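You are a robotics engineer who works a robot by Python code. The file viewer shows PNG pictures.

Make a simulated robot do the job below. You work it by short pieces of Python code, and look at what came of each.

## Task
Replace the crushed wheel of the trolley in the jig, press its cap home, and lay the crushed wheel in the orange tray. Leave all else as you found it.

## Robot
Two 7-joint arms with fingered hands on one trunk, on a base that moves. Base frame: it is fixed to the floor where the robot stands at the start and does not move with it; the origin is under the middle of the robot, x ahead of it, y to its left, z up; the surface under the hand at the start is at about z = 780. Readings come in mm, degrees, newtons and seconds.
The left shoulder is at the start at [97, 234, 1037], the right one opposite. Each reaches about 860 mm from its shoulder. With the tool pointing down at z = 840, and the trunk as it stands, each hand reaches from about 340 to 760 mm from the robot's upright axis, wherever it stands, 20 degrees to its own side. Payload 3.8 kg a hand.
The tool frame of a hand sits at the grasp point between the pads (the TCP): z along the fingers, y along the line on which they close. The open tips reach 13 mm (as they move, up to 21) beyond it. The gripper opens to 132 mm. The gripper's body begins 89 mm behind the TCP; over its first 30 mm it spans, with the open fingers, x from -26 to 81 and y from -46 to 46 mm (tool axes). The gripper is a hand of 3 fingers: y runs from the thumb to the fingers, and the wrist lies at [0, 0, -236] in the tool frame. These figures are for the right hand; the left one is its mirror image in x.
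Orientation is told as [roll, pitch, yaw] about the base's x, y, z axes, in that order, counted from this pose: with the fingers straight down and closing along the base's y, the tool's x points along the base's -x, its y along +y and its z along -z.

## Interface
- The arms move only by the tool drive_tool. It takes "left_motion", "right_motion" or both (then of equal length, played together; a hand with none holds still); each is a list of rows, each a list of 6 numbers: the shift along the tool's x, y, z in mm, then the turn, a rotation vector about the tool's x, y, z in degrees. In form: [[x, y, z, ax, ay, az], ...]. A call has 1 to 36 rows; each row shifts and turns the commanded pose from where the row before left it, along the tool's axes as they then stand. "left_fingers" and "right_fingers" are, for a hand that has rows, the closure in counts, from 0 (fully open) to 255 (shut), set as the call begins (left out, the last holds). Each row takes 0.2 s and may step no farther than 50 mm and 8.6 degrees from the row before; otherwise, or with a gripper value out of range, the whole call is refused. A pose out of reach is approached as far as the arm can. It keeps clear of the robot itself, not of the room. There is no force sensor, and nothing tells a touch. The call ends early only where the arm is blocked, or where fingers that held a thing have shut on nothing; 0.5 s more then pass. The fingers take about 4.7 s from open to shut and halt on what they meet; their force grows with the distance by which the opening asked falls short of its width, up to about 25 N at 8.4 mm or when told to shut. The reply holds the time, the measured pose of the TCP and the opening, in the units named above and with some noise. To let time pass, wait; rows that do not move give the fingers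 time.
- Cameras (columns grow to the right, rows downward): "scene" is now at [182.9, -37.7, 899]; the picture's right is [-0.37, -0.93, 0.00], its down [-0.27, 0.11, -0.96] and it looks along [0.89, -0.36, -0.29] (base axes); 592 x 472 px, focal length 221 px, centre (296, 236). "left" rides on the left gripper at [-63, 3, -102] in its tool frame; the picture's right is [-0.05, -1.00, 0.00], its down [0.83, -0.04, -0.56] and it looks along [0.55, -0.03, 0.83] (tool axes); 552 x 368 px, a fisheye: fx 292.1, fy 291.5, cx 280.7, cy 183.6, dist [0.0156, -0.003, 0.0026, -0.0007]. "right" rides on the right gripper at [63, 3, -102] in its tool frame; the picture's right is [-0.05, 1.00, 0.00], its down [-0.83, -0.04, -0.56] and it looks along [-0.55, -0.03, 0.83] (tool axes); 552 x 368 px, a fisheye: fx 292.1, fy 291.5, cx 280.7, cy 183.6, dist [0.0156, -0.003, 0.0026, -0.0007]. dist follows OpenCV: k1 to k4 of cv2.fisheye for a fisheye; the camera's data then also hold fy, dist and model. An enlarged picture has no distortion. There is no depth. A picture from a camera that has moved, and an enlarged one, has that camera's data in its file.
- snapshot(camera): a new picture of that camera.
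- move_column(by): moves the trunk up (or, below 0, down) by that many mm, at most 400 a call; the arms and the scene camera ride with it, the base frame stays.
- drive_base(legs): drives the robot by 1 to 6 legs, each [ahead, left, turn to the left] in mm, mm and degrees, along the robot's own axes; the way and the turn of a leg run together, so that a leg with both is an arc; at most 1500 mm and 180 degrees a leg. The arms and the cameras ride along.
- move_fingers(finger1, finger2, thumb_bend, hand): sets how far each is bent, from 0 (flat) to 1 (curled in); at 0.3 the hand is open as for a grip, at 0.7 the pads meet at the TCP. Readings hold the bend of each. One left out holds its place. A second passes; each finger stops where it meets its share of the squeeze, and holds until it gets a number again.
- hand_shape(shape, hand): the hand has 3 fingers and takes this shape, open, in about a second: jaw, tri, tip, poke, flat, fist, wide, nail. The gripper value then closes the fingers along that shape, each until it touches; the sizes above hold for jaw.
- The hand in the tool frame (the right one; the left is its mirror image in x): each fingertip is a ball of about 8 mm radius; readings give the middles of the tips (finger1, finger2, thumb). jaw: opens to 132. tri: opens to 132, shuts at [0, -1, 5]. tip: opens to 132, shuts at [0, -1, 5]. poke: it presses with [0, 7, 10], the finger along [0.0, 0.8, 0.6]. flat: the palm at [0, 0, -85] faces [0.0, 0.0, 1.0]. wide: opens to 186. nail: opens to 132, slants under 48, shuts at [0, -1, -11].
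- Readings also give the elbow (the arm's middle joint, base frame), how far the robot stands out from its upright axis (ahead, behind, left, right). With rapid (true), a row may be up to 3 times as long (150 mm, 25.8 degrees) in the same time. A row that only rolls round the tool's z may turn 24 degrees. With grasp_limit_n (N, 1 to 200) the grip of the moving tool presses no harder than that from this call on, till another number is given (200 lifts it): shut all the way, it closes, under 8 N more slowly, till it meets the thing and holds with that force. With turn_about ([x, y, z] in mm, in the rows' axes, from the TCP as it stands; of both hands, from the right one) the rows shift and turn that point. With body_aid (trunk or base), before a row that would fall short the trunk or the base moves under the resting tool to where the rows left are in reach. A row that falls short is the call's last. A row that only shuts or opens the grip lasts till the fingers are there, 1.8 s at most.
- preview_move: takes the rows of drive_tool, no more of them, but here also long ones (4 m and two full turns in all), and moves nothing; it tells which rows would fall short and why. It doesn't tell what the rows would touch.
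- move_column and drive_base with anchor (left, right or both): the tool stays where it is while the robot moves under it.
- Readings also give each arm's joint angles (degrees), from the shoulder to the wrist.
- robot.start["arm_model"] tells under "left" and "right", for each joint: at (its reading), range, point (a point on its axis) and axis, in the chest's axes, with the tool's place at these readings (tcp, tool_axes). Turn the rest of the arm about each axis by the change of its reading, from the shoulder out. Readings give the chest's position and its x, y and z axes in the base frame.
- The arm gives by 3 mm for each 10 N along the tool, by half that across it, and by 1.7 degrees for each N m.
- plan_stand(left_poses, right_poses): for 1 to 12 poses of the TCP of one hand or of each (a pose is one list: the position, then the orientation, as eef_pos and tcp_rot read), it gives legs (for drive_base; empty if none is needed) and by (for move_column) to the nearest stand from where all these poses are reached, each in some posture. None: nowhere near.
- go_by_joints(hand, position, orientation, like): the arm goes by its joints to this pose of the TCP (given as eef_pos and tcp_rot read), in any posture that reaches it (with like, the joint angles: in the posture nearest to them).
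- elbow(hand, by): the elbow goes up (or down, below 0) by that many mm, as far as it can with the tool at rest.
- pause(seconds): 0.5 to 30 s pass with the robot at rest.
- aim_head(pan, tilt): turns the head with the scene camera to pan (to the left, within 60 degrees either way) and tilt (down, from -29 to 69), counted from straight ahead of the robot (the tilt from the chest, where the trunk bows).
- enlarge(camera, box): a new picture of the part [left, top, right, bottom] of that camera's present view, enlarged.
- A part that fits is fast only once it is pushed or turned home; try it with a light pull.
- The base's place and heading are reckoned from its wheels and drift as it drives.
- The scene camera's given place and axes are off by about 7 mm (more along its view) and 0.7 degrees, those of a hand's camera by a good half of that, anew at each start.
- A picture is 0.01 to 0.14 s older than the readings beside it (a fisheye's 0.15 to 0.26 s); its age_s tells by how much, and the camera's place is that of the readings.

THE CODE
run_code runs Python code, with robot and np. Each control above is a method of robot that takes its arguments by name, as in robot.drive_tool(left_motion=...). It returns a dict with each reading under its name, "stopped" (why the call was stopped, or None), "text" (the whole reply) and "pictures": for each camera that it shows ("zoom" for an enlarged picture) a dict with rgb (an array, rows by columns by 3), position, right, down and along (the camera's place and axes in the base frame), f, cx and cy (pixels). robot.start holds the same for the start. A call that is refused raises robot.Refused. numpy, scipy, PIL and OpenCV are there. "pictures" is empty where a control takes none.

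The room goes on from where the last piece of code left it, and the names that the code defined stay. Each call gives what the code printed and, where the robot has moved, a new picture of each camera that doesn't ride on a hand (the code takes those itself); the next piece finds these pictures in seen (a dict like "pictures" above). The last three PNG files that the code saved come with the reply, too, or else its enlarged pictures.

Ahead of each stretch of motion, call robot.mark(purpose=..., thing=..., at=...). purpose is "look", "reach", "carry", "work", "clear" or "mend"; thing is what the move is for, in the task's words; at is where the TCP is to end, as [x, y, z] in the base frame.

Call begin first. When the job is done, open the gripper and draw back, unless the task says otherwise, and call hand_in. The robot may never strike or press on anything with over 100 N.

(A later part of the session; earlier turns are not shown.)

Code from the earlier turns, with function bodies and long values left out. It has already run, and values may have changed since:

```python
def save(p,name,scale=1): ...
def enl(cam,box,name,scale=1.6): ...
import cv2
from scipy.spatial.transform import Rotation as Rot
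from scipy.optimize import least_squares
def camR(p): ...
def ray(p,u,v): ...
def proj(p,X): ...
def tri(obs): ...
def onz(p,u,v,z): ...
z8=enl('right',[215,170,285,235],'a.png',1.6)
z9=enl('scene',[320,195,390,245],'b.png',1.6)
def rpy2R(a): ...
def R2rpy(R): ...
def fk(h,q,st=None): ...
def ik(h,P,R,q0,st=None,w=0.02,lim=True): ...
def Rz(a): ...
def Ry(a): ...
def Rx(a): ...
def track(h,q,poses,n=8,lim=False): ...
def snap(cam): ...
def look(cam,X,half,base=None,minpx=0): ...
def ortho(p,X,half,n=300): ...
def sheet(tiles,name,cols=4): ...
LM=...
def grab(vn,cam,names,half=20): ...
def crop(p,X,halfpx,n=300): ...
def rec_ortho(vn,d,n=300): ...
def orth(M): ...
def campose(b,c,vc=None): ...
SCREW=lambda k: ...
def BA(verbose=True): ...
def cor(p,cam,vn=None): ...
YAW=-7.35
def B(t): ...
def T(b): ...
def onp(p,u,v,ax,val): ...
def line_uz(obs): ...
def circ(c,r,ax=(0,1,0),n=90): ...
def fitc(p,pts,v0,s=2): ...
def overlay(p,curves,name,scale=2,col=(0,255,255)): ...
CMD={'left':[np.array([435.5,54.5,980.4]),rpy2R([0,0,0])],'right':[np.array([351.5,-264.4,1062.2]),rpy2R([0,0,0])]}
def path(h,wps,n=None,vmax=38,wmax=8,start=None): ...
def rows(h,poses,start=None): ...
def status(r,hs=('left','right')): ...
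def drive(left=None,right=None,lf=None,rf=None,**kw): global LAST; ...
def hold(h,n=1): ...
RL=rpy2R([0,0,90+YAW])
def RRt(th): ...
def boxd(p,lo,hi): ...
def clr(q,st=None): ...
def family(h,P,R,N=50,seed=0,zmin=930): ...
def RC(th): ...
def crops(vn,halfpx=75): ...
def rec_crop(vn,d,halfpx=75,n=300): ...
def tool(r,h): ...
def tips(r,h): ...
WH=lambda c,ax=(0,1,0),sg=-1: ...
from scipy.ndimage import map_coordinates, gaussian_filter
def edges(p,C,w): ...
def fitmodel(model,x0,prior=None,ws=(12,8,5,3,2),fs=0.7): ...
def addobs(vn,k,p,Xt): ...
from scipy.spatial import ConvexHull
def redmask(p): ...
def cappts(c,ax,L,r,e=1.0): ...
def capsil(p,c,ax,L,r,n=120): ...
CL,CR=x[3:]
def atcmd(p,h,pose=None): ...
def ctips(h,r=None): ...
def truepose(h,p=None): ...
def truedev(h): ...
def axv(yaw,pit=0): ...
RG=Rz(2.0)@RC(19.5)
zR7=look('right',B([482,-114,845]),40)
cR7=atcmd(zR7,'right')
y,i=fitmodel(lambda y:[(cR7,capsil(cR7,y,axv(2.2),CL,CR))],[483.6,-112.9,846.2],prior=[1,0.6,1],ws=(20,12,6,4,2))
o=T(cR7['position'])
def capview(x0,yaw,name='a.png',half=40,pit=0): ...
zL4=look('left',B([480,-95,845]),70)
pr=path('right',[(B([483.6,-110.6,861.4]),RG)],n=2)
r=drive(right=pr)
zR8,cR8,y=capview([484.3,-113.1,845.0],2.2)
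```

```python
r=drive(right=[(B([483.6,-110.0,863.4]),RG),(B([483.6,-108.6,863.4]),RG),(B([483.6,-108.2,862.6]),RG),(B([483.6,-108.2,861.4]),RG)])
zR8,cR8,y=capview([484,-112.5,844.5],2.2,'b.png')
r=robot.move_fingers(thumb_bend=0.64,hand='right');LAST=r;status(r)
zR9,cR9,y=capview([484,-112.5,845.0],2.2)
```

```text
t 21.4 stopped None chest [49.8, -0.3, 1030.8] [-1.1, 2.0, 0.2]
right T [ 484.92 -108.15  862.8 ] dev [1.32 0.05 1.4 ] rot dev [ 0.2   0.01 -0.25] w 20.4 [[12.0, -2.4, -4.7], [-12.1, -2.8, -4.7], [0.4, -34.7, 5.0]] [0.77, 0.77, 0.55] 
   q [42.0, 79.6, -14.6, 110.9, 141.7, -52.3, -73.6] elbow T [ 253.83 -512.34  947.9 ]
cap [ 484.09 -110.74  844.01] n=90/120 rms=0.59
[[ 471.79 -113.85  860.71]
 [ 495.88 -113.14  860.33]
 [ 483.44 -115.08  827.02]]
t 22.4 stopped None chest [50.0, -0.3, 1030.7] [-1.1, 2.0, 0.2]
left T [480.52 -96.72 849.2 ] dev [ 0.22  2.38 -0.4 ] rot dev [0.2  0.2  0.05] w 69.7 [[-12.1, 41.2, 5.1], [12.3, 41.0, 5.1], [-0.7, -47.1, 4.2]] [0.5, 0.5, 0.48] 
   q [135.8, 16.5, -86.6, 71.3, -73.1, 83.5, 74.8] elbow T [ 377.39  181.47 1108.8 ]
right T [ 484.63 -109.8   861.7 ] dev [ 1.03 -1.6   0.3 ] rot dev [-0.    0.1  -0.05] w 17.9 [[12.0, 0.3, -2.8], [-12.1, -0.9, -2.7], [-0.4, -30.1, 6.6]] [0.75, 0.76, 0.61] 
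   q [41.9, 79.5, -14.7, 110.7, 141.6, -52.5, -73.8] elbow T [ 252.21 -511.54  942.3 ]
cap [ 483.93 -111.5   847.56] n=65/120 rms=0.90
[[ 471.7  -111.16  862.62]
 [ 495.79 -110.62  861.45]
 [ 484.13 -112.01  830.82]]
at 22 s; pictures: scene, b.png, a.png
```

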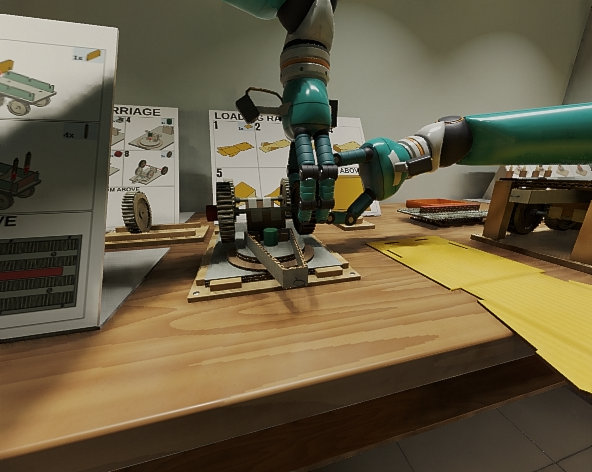

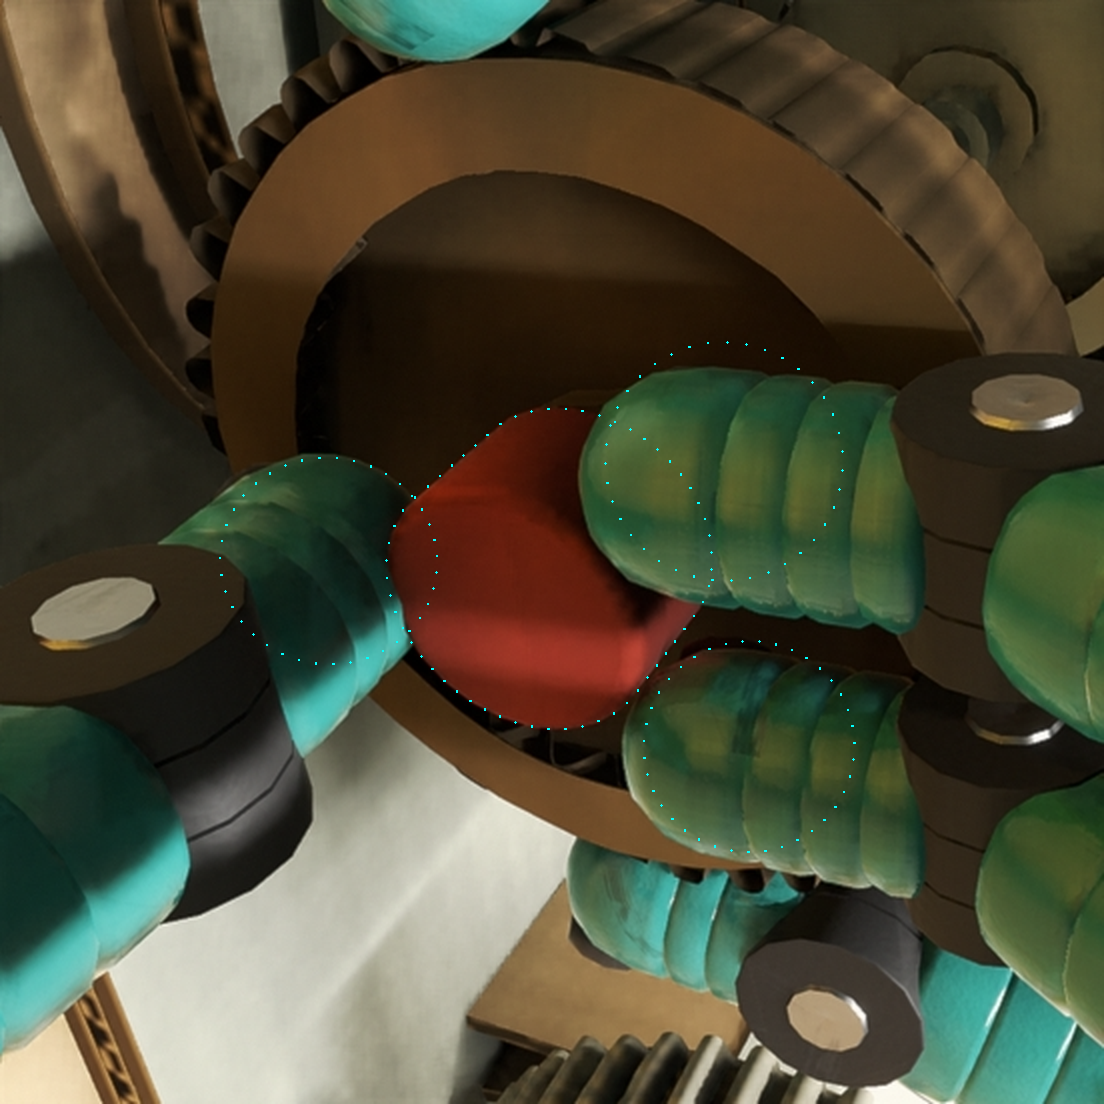

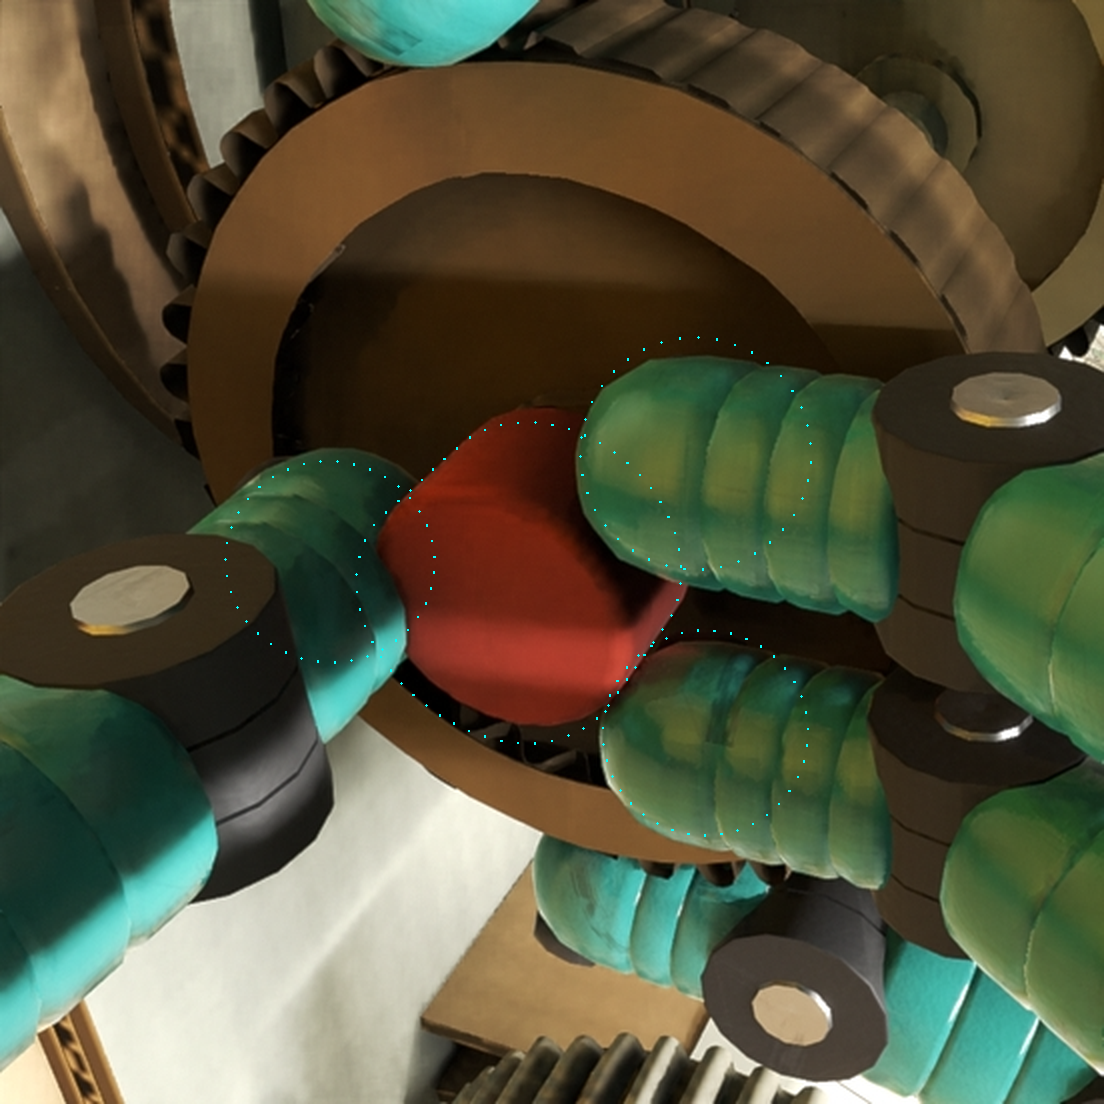

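```python
zS6=enl('scene',[180,150,380,310],'c.png',2)
ax=axv(2.2)
G0=T(CMD['right'][0]).copy()
tg=G0-11*ax+[0,0,-0.8]
robot.mark(purpose='work',thing='cap of the crushed wheel',at=[float(x) for x in B(G0-24*ax)])
r=drive(right=path('right',[(B(tg),RG)],n=7));status(r,['left']);print(clr(r['right_joint angles'],r))
zR9,cR9,y=capview([484.4,-119,846.0],2.2)
zS7=enl('scene',[180,150,380,310],'b.png',2)
```

```text
t 24.3 stopped None chest [50.0, -0.3, 1030.8] [-1.1, 2.0, 0.2]
right T [ 483.73 -118.49  860.3 ] dev [-0.29  0.7  -0.3 ] rot dev [ 0.1  -0.1  -0.25] w 16.8 [[12.7, 1.9, -0.5], [-12.3, -1.8, -1.9], [-0.2, -25.8, 6.2]] [0.74, 0.76, 0.62] 
   q [39.9, 79.9, -12.8, 110.3, 142.5, -53.4, -75.1] elbow T [ 247.5  -512.55  945.8 ]
t 24.3 stopped None chest [50.0, -0.3, 1030.8] [-1.1, 2.0, 0.2]
left T [479.76 -98.63 848.7 ] dev [-0.54  0.47 -0.9 ] rot dev [ 0.1   0.2  -0.05] w 69.6 [[-12.1, 41.2, 5.1], [12.3, 41.0, 5.1], [-0.7, -47.1, 4.2]] [0.5, 0.5, 0.48] 
   q [135.9, 16.4, -86.6, 71.2, -73.1, 83.4, 74.8] elbow T [ 374.95  179.24 1114.1 ]
(100, 58, 96)
cap [ 485.14 -121.4   848.18] n=48/120 rms=1.17
[[ 471.32 -119.47  862.56]
 [ 496.4  -121.15  859.54]
 [ 484.32 -121.95  834.21]]
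at 24 s; pictures: scene, c.png, a.png, b.png
```

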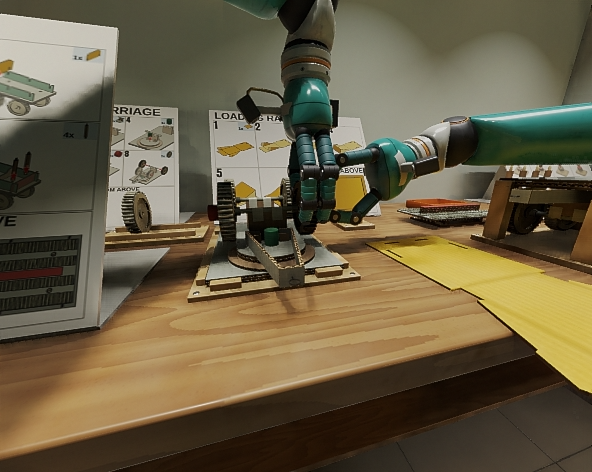

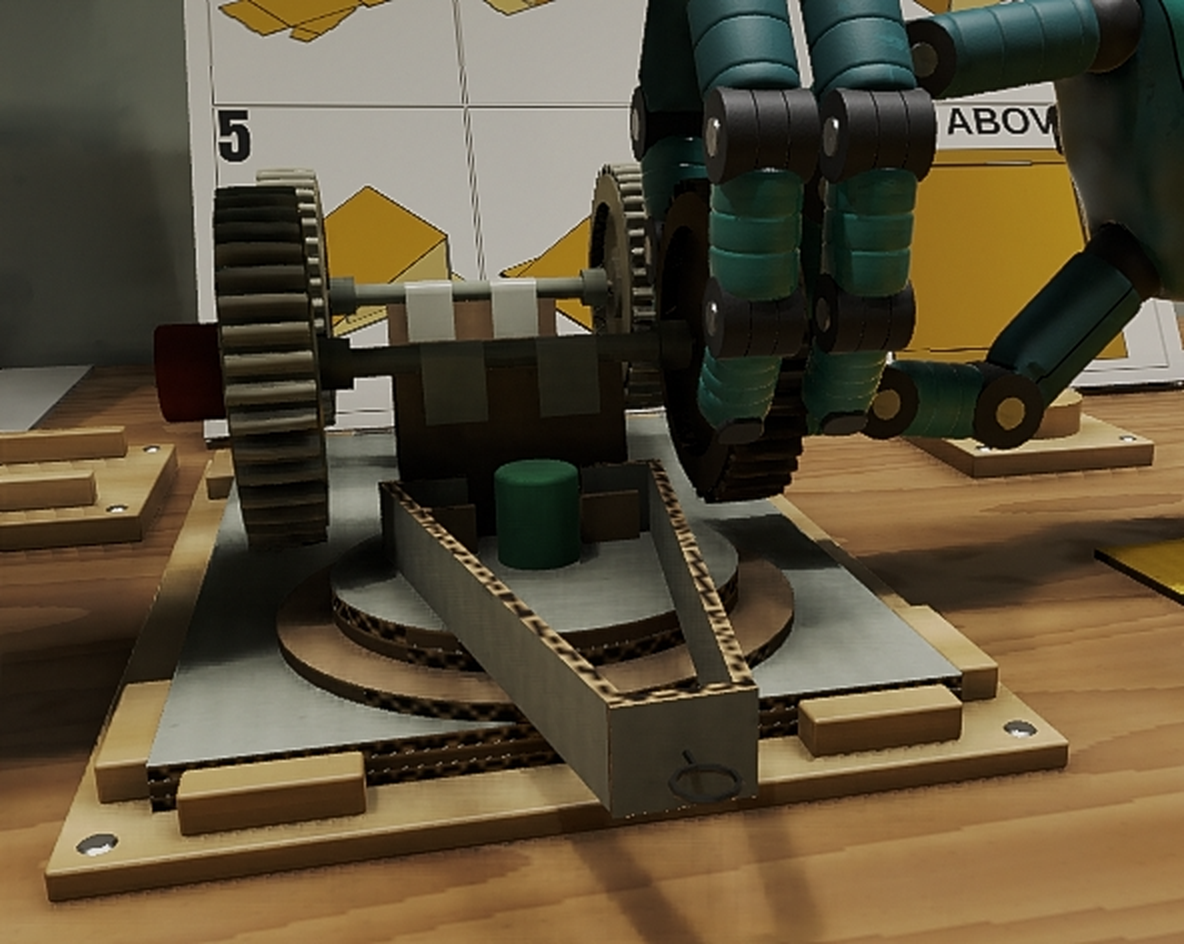

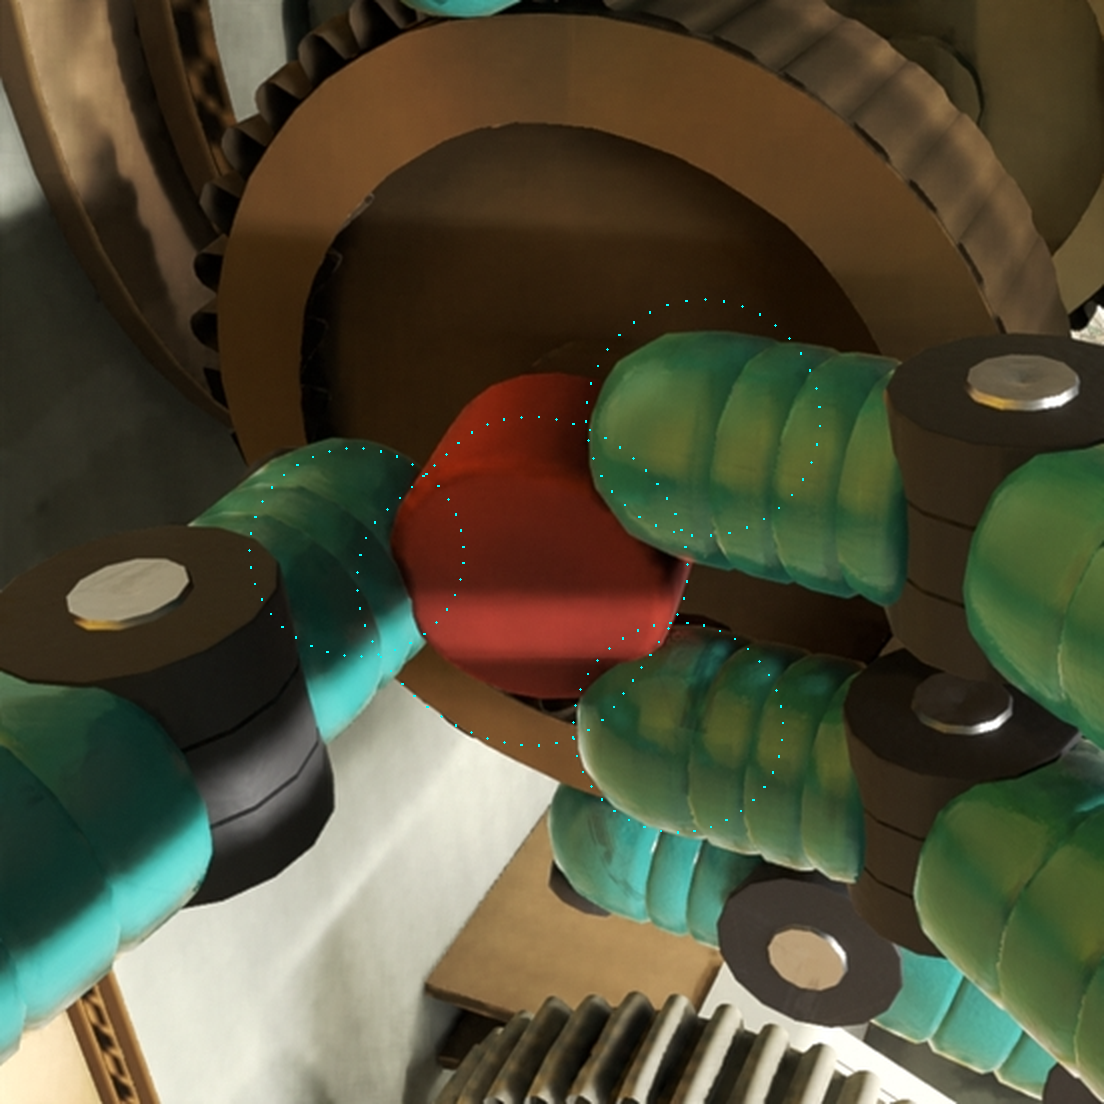

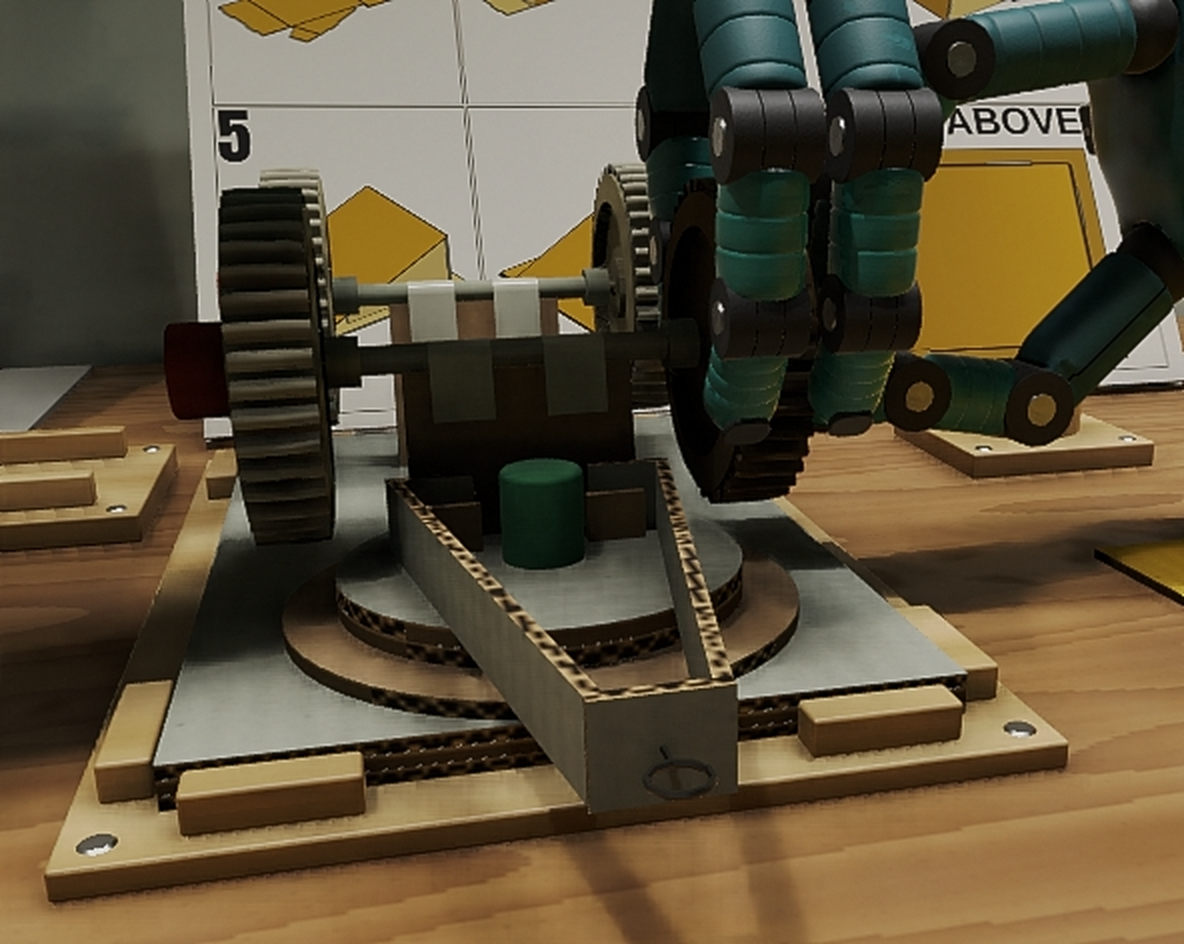

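```python
def redpts(p,sig=0.8):
    a=gaussian_filter(np.asarray(p['rgb']).astype(float),(sig,sig,0))
    s=np.log((a[...,0]+4)/(a[...,1]+4))-0.6*np.log((a[...,1]+4)/(a[...,2]+4))
    return a,s
a,s=redpts(cR9)
for n,(x,y) in dict(cap=(540,550),cap2=(550,400),cap3=(540,620),web=(480,330),hub=(570,355),rim=(440,690),fing=(650,450),th=(380,500)).items(): print(n,a[y//2,x//2],s[y//2,x//2].round(2))
def capmask(p,c,thr=0.0):
    a=gaussian_filter(np.asarray(p['rgb']).astype(float),(0.7,0.7,0))
    m=((a[...,0]-1.9*a[...,1])>12+thr).astype(np.uint8)
    m=cv2.morphologyEx(m,cv2.MORPH_OPEN,np.ones((3,3),np.uint8))
    cs,_=cv2.findContours(m,cv2.RETR_EXTERNAL,cv2.CHAIN_APPROX_NONE);uv=proj(p,B(c))[0]
    k=max(cs,key=lambda k:cv2.pointPolygonTest(k,(float(uv[0]),float(uv[1])),True))[:,0,:].astype(float)
    t=np.roll(k,-4,0)-np.roll(k,4,0);n=np.c_[t[:,1],-t[:,0]];n/=np.linalg.norm(n,axis=1)[:,None]+1e-9
    if ((k-k.mean(0))*n).sum()<0:n=-n
    g=np.zeros(len(k),bool)
    for d in (4,7):
        q=np.clip((k+d*n).round().astype(int),0,[m.shape[1]-1,m.shape[0]-1]);o=a[q[:,1],q[:,0]];g|=(o[:,1]>0.92*o[:,0])&(o[:,2]<0.9*o[:,1])|(o[:,1]>1.2*o[:,0])
    return (k+0.5+0.3*n),~g
def sild(p,pts,c,ax):
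    A=ConvexHull(proj(p,B(cappts(c,ax,CL,CR)))).equations;return (pts@A[:,:2].T+A[:,2]).max(1)
def capfit(ps,c0,ax0,prior=(2,2,2,10,10)):
    ax0=np.array(ax0,float);e1=np.cross(ax0,[1,0,0]);e1/=np.linalg.norm(e1);e2=np.cross(ax0,e1)
    A=lambda x:(lambda v:v/np.linalg.norm(v))(ax0+np.radians(x[3])*e1+np.radians(x[4])*e2)
    D=[capmask(p,c0) for p in ps];x0=np.r_[c0,0,0]
    def f(x):
        r=[(x-x0)/np.array(prior)]
        for p,(k,ok) in zip(ps,D): d=sild(p,k,x[:3],A(x));r.append(np.where(ok,d,np.maximum(d,0))[::2])
        return np.concatenate(r)
    x=x0
    for fs in (8,3,1): s=least_squares(f,x,loss='cauchy',f_scale=fs,diff_step=None,x_scale=[1,1,1,5,5]);x=s.x
    print('capfit',x[:3],'axis',A(x).round(3).tolist(),'rms',np.sqrt(np.mean(s.fun**2)).round(2),[int(ok.sum()) for k,ok in D]);return x[:3],A(x)
def capshow(p,c,a,name,extra=[]): overlay(p,[capsil(p,c,a,CL,CR,60),circ(c-a*CL/2,CR-1,a,40),circ(c+a*CL/2,2,a,16)]+extra,name)
c,a=capfit([cR9],[482,-119,848],axv(0,-8));capshow(cR9,c,a,'a.png')
x,i=fitmodel(lambda y:[(cR9,circ(y[:3],r,axv(y[3],y[4]))) for r in (27.2,35.45)],[481.5,-107.3,846,1.5,0],prior=[1,1,1,1,1]);print('wheel face',x,i)
zL4=look('left',B([480,-95,845]),70);save(zL4,'b.png',2)
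```

```text
cap [79.48 27.23 15.68] 0.71
cap2 [83.06 24.16  8.44] 0.64
cap3 [169.25  60.92  48.02] 0.85
web [40.8  25.07  8.14] -0.09
hub [37.52 22.34  6.21] -0.11
rim [96.61 62.8  31.48] 0.03
fing [85.44 98.23 48.2 ] -0.54
th [18.28 42.61 30.71] -0.92
capfit [ 482.41 -119.28  849.62] axis [-0.16, 0.982, -0.099] rms 1.66 [209]
wheel face [ 482.41 -106.92  847.43    0.54    0.94] n=101/180 rms=0.93
at 24 s; pictures: a.png, b.png
```

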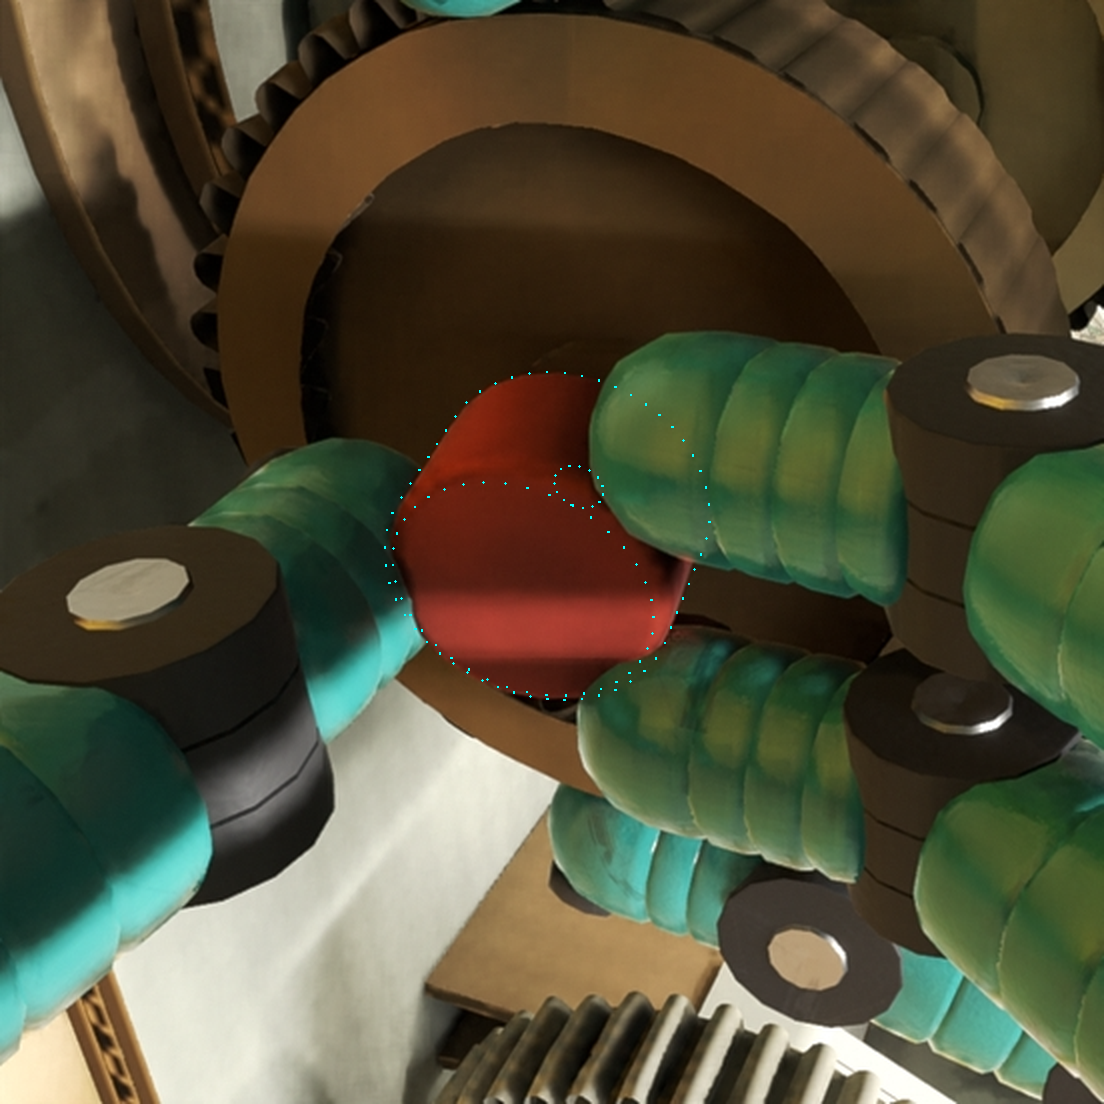

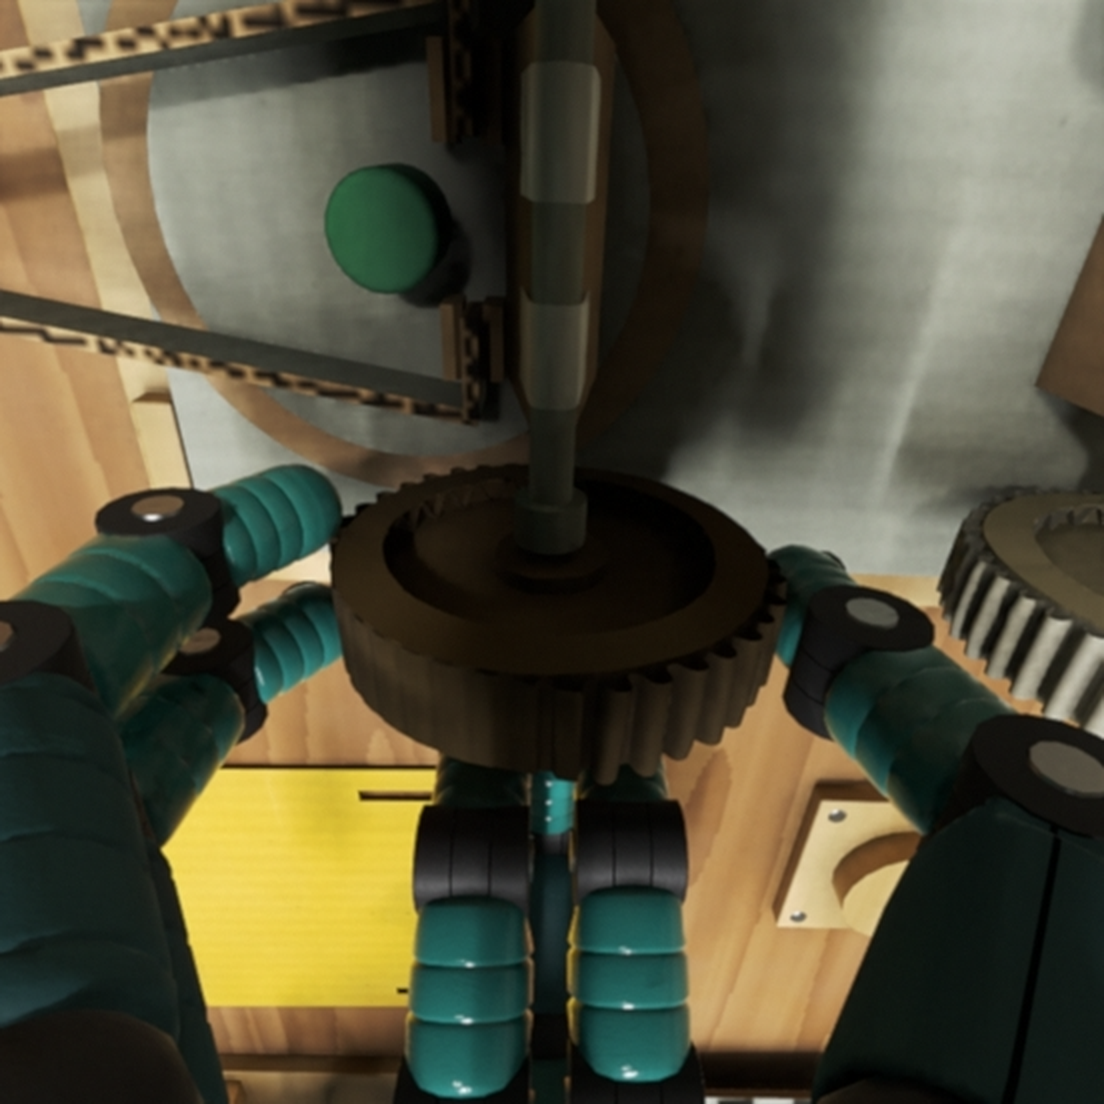

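```python
r=drive(right=path('right',[(B([482.8,-122,860]),RG),(B([482.8,-132,860]),RG)],n=6));status(r,['left']);print(clr(r['right_joint angles'],r))
zR10=look('right',B([482,-128,848]),40);cR10=atcmd(zR10,'right')
c,a=capfit([cR10],[482,-132,849],axv(5,-5));capshow(cR10,c,a,'a.png');print(ctips('right'))
zS7=enl('scene',[280,160,380,240],'b.png',2)
```

```text
t 25.8 stopped None chest [50.0, -0.3, 1030.6] [-1.1, 2.0, 0.2]
right T [ 482.84 -131.91  860.  ] dev [0.04 0.09 0.  ] rot dev [ 0.1   0.   -0.15] w 17.1 [[11.5, 1.8, -1.4], [-11.4, -3.4, -3.8], [0.2, -27.3, 6.5]] [0.74, 0.77, 0.62] 
   q [36.7, 78.5, -8.4, 109.3, 141.4, -56.5, -74.7] elbow T [ 237.18 -515.39  938.1 ]
t 25.8 stopped None chest [50.0, -0.3, 1030.6] [-1.1, 2.0, 0.2]
left T [480.24 -98.47 848.4 ] dev [-0.06  0.63 -1.2 ] rot dev [ 0.1   0.2  -0.05] w 69.6 [[-12.1, 41.2, 5.1], [12.3, 41.0, 5.1], [-0.7, -47.1, 4.2]] [0.5, 0.5, 0.48] 
   q [135.9, 16.4, -86.6, 71.1, -73.1, 83.4, 74.8] elbow T [ 374.95  179.24 1114.1 ]
(89, 52, 98)
capfit [ 481.76 -130.93  846.46] axis [-0.007, 0.99, -0.144] rms 0.41 [185]
[[ 471.33 -133.12  862.16]
 [ 494.36 -136.32  858.06]
 [ 482.7  -134.99  832.1 ]]
at 26 s; pictures: scene, a.png, b.png
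```

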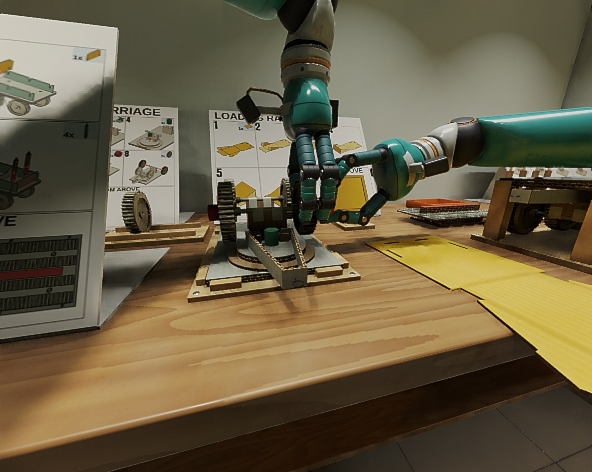

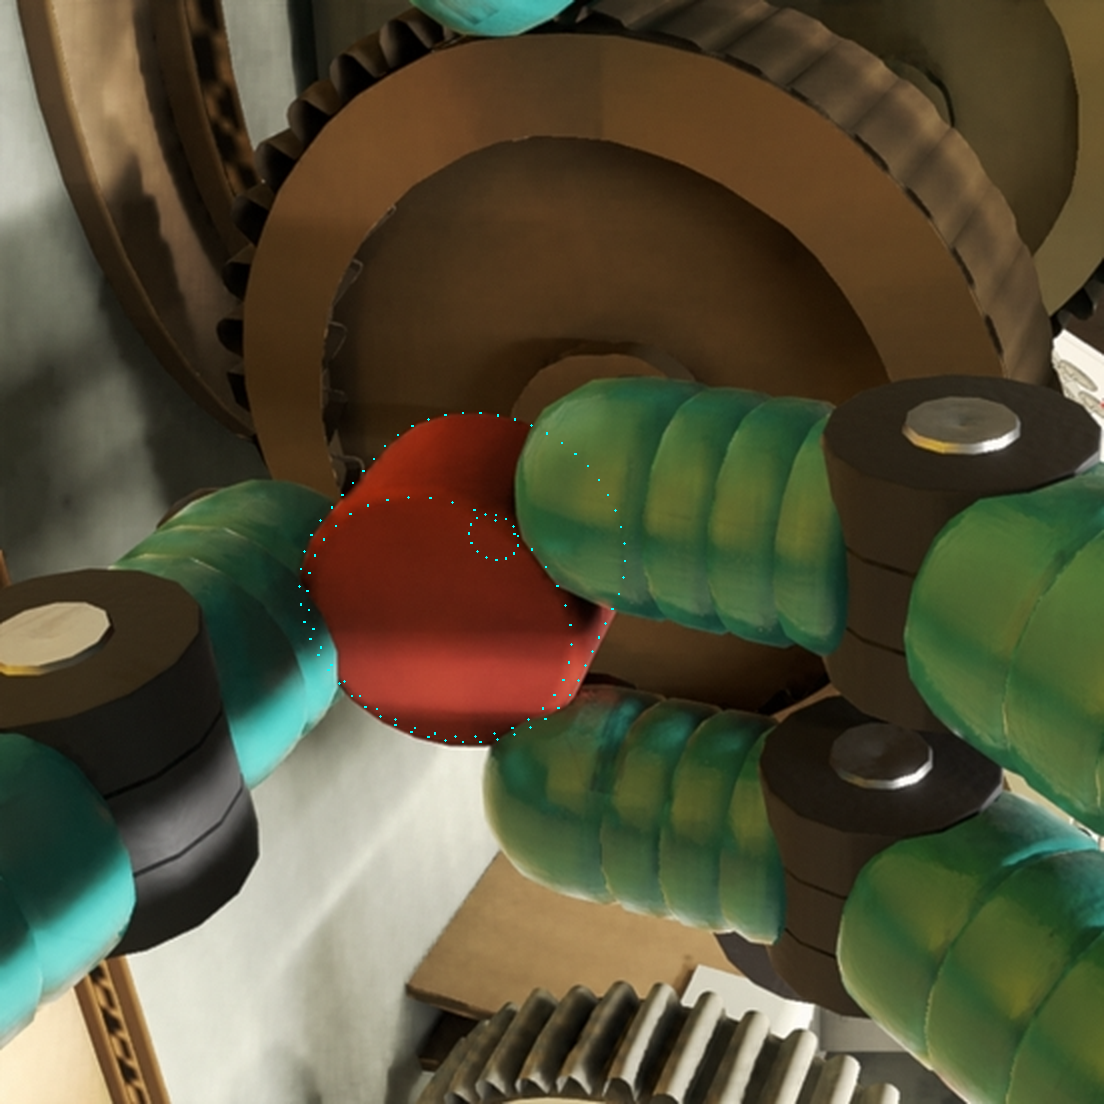

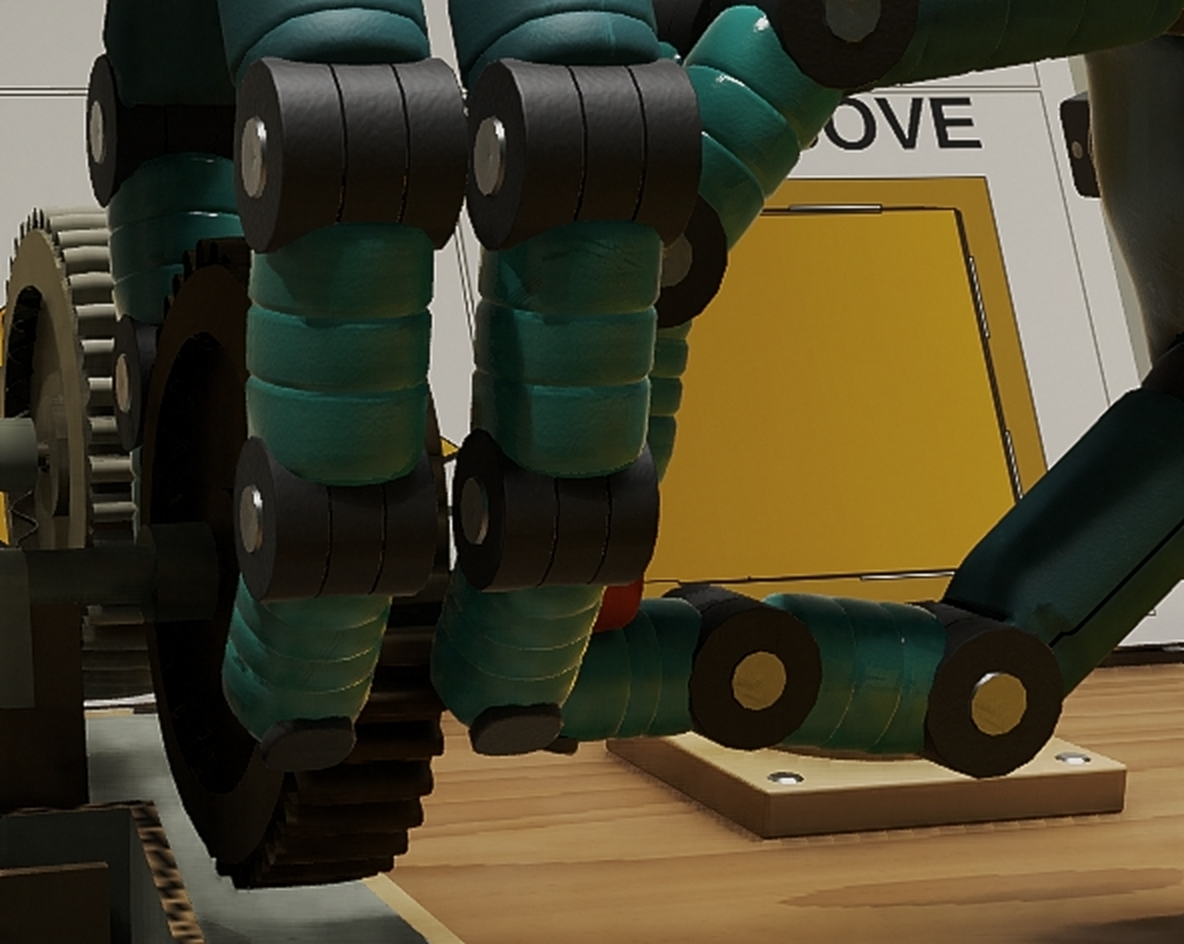

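```python
c8=cor(z8,'right','R0');c9=cor(z9,'scene','S0')
PT=T(tri([(c8,425/1.6,561/1.6),(c9,444/1.6,271/1.6)])[0]);print('peg tip',PT,'screw centre',T(np.mean([LM[k] for k in ('pNL','pNR','pFL','pFR')],0)))
x,i=fitmodel(lambda x:[(p,circ(x[:3],x[3],(0,0,1))) for p in (c8,c9)],[PT[0],PT[1],796,20],ws=(8,5,3,2));print('pedestal',x,i);PED=x[:3].copy();PR=x[3]
P,R=CMD['right'];ct=R.T@(B(c)-P);at=R.T@B(a);print(ct,at)
def align(R,at,want):
    v=R@at;w=np.array(want,float);k=np.cross(v,w);s=np.linalg.norm(k)
    return Rot.from_rotvec(k/max(s,1e-12)*np.arctan2(s,v@w)).as_matrix()@R
RP=align(rpy2R([11,0,YAW+12]),at,[0,0,-1])
PP=B([PED[0],PED[1],PT[2]+11+CL/2])-RP@ct;print(T(PP),R2rpy(RP))
pr=path('right',[(B([486,-158,888]),Rz(2)@RC(27)),(PP+B([-25,5,62]),align(rpy2R([20,0,YAW+10]),at,B([0,0.1,-0.995]))),(PP,RP)],wmax=6.5,vmax=25)
L0=T(CMD['left'][0]);pl=hold('left',5)+path('left',[(B(L0-40*axv(1)),RL)],n=12)
n=max(len(pr),len(pl))+1;pr+=[pr[-1]]*(n-len(pr));pl+=[pl[-1]]*(n-len(pl))
t=robot.preview_move(left_motion=rows('left',pl),right_motion=rows('right',pr))['text'];print(n,t)
if t.startswith('every row'):
    robot.mark(purpose='carry',thing='cap to its peg, crushed wheel off the axle',at=[float(x) for x in PP])
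    r=drive(left=pl,right=pr)
    zR11=look('right',B(PED+[0,0,12]),50);cR11=atcmd(zR11,'right')
    c,a=capfit([cR11],T(PP+RP@ct),[0,0,-1.]);capshow(cR11,c,a,'a.png',[circ(PED,PR,(0,0,1))]);print(ctips('right'))
    zS8=look('scene',B(PED+[0,0,15]),55);cS8=cor(zS8,'scene');capshow(cS8,c,a,'b.png',[circ(PED,PR,(0,0,1))])
    zL5=look('left',B([481,-110,845]),60);save(zL5,'c.png',2)
```

```text
peg tip [ 614.33 -247.64  805.7 ] screw centre [ 613.88 -247.69  783.65]
pedestal [ 614.06 -247.7   795.74   22.02] n=159/180 rms=0.65
[  1.   -12.4    5.56] [-0.03  0.19  0.98]
[ 612.43 -234.52  826.41] [-11.21   1.58   4.34]
18 every row is in reach
left fingertips at the last pose, as now bent (base frame): [[421.0, -182.0, 844.0], [418.0, -206.0, 844.0], [506.0, -206.0, 845.0]]
right fingertips at the last pose, as now bent (base frame): [[565.0, -309.0, 829.0], [590.0, -312.0, 831.0], [579.0, -338.0, 826.0]]
t 29.4 stopped None chest [50.1, 0.5, 1029.6] [-1.1, 2.0, 0.2]
left T [ 482.53 -137.3   848.1 ] dev [ 1.53  1.8  -1.5 ] rot dev [ 0.    0.2  -0.15] w 69.6 [[-12.1, 41.2, 5.1], [12.3, 41.0, 5.1], [-0.7, -47.1, 4.2]] [0.5, 0.5, 0.48] 
   q [137.1, 8.3, -86.0, 60.4, -72.5, 85.0, 72.5] elbow T [ 362.71  139.65 1102.2 ]
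right T [ 612.13 -233.71  827.5 ] dev [-0.3   0.81  1.09] rot dev [-0.11  0.1   0.26] w 17.0 [[11.5, 1.8, -1.4], [-11.4, -3.4, -3.8], [0.2, -27.3, 6.5]] [0.74, 0.77, 0.62] 
   q [102.1, 68.9, -60.3, 88.7, 81.9, -103.7, -52.7] elbow T [ 398.99 -394.8  1031.8 ]
capfit [ 614.63 -247.88  822.67] axis [-0.003, 0.014, -1.0] rms 0.94 [175]
[[ 600.79 -234.84  827.75]
 [ 624.24 -234.72  830.48]
 [ 617.89 -262.02  825.35]]
at 29 s; pictures: scene, a.png, b.png, c.png
```

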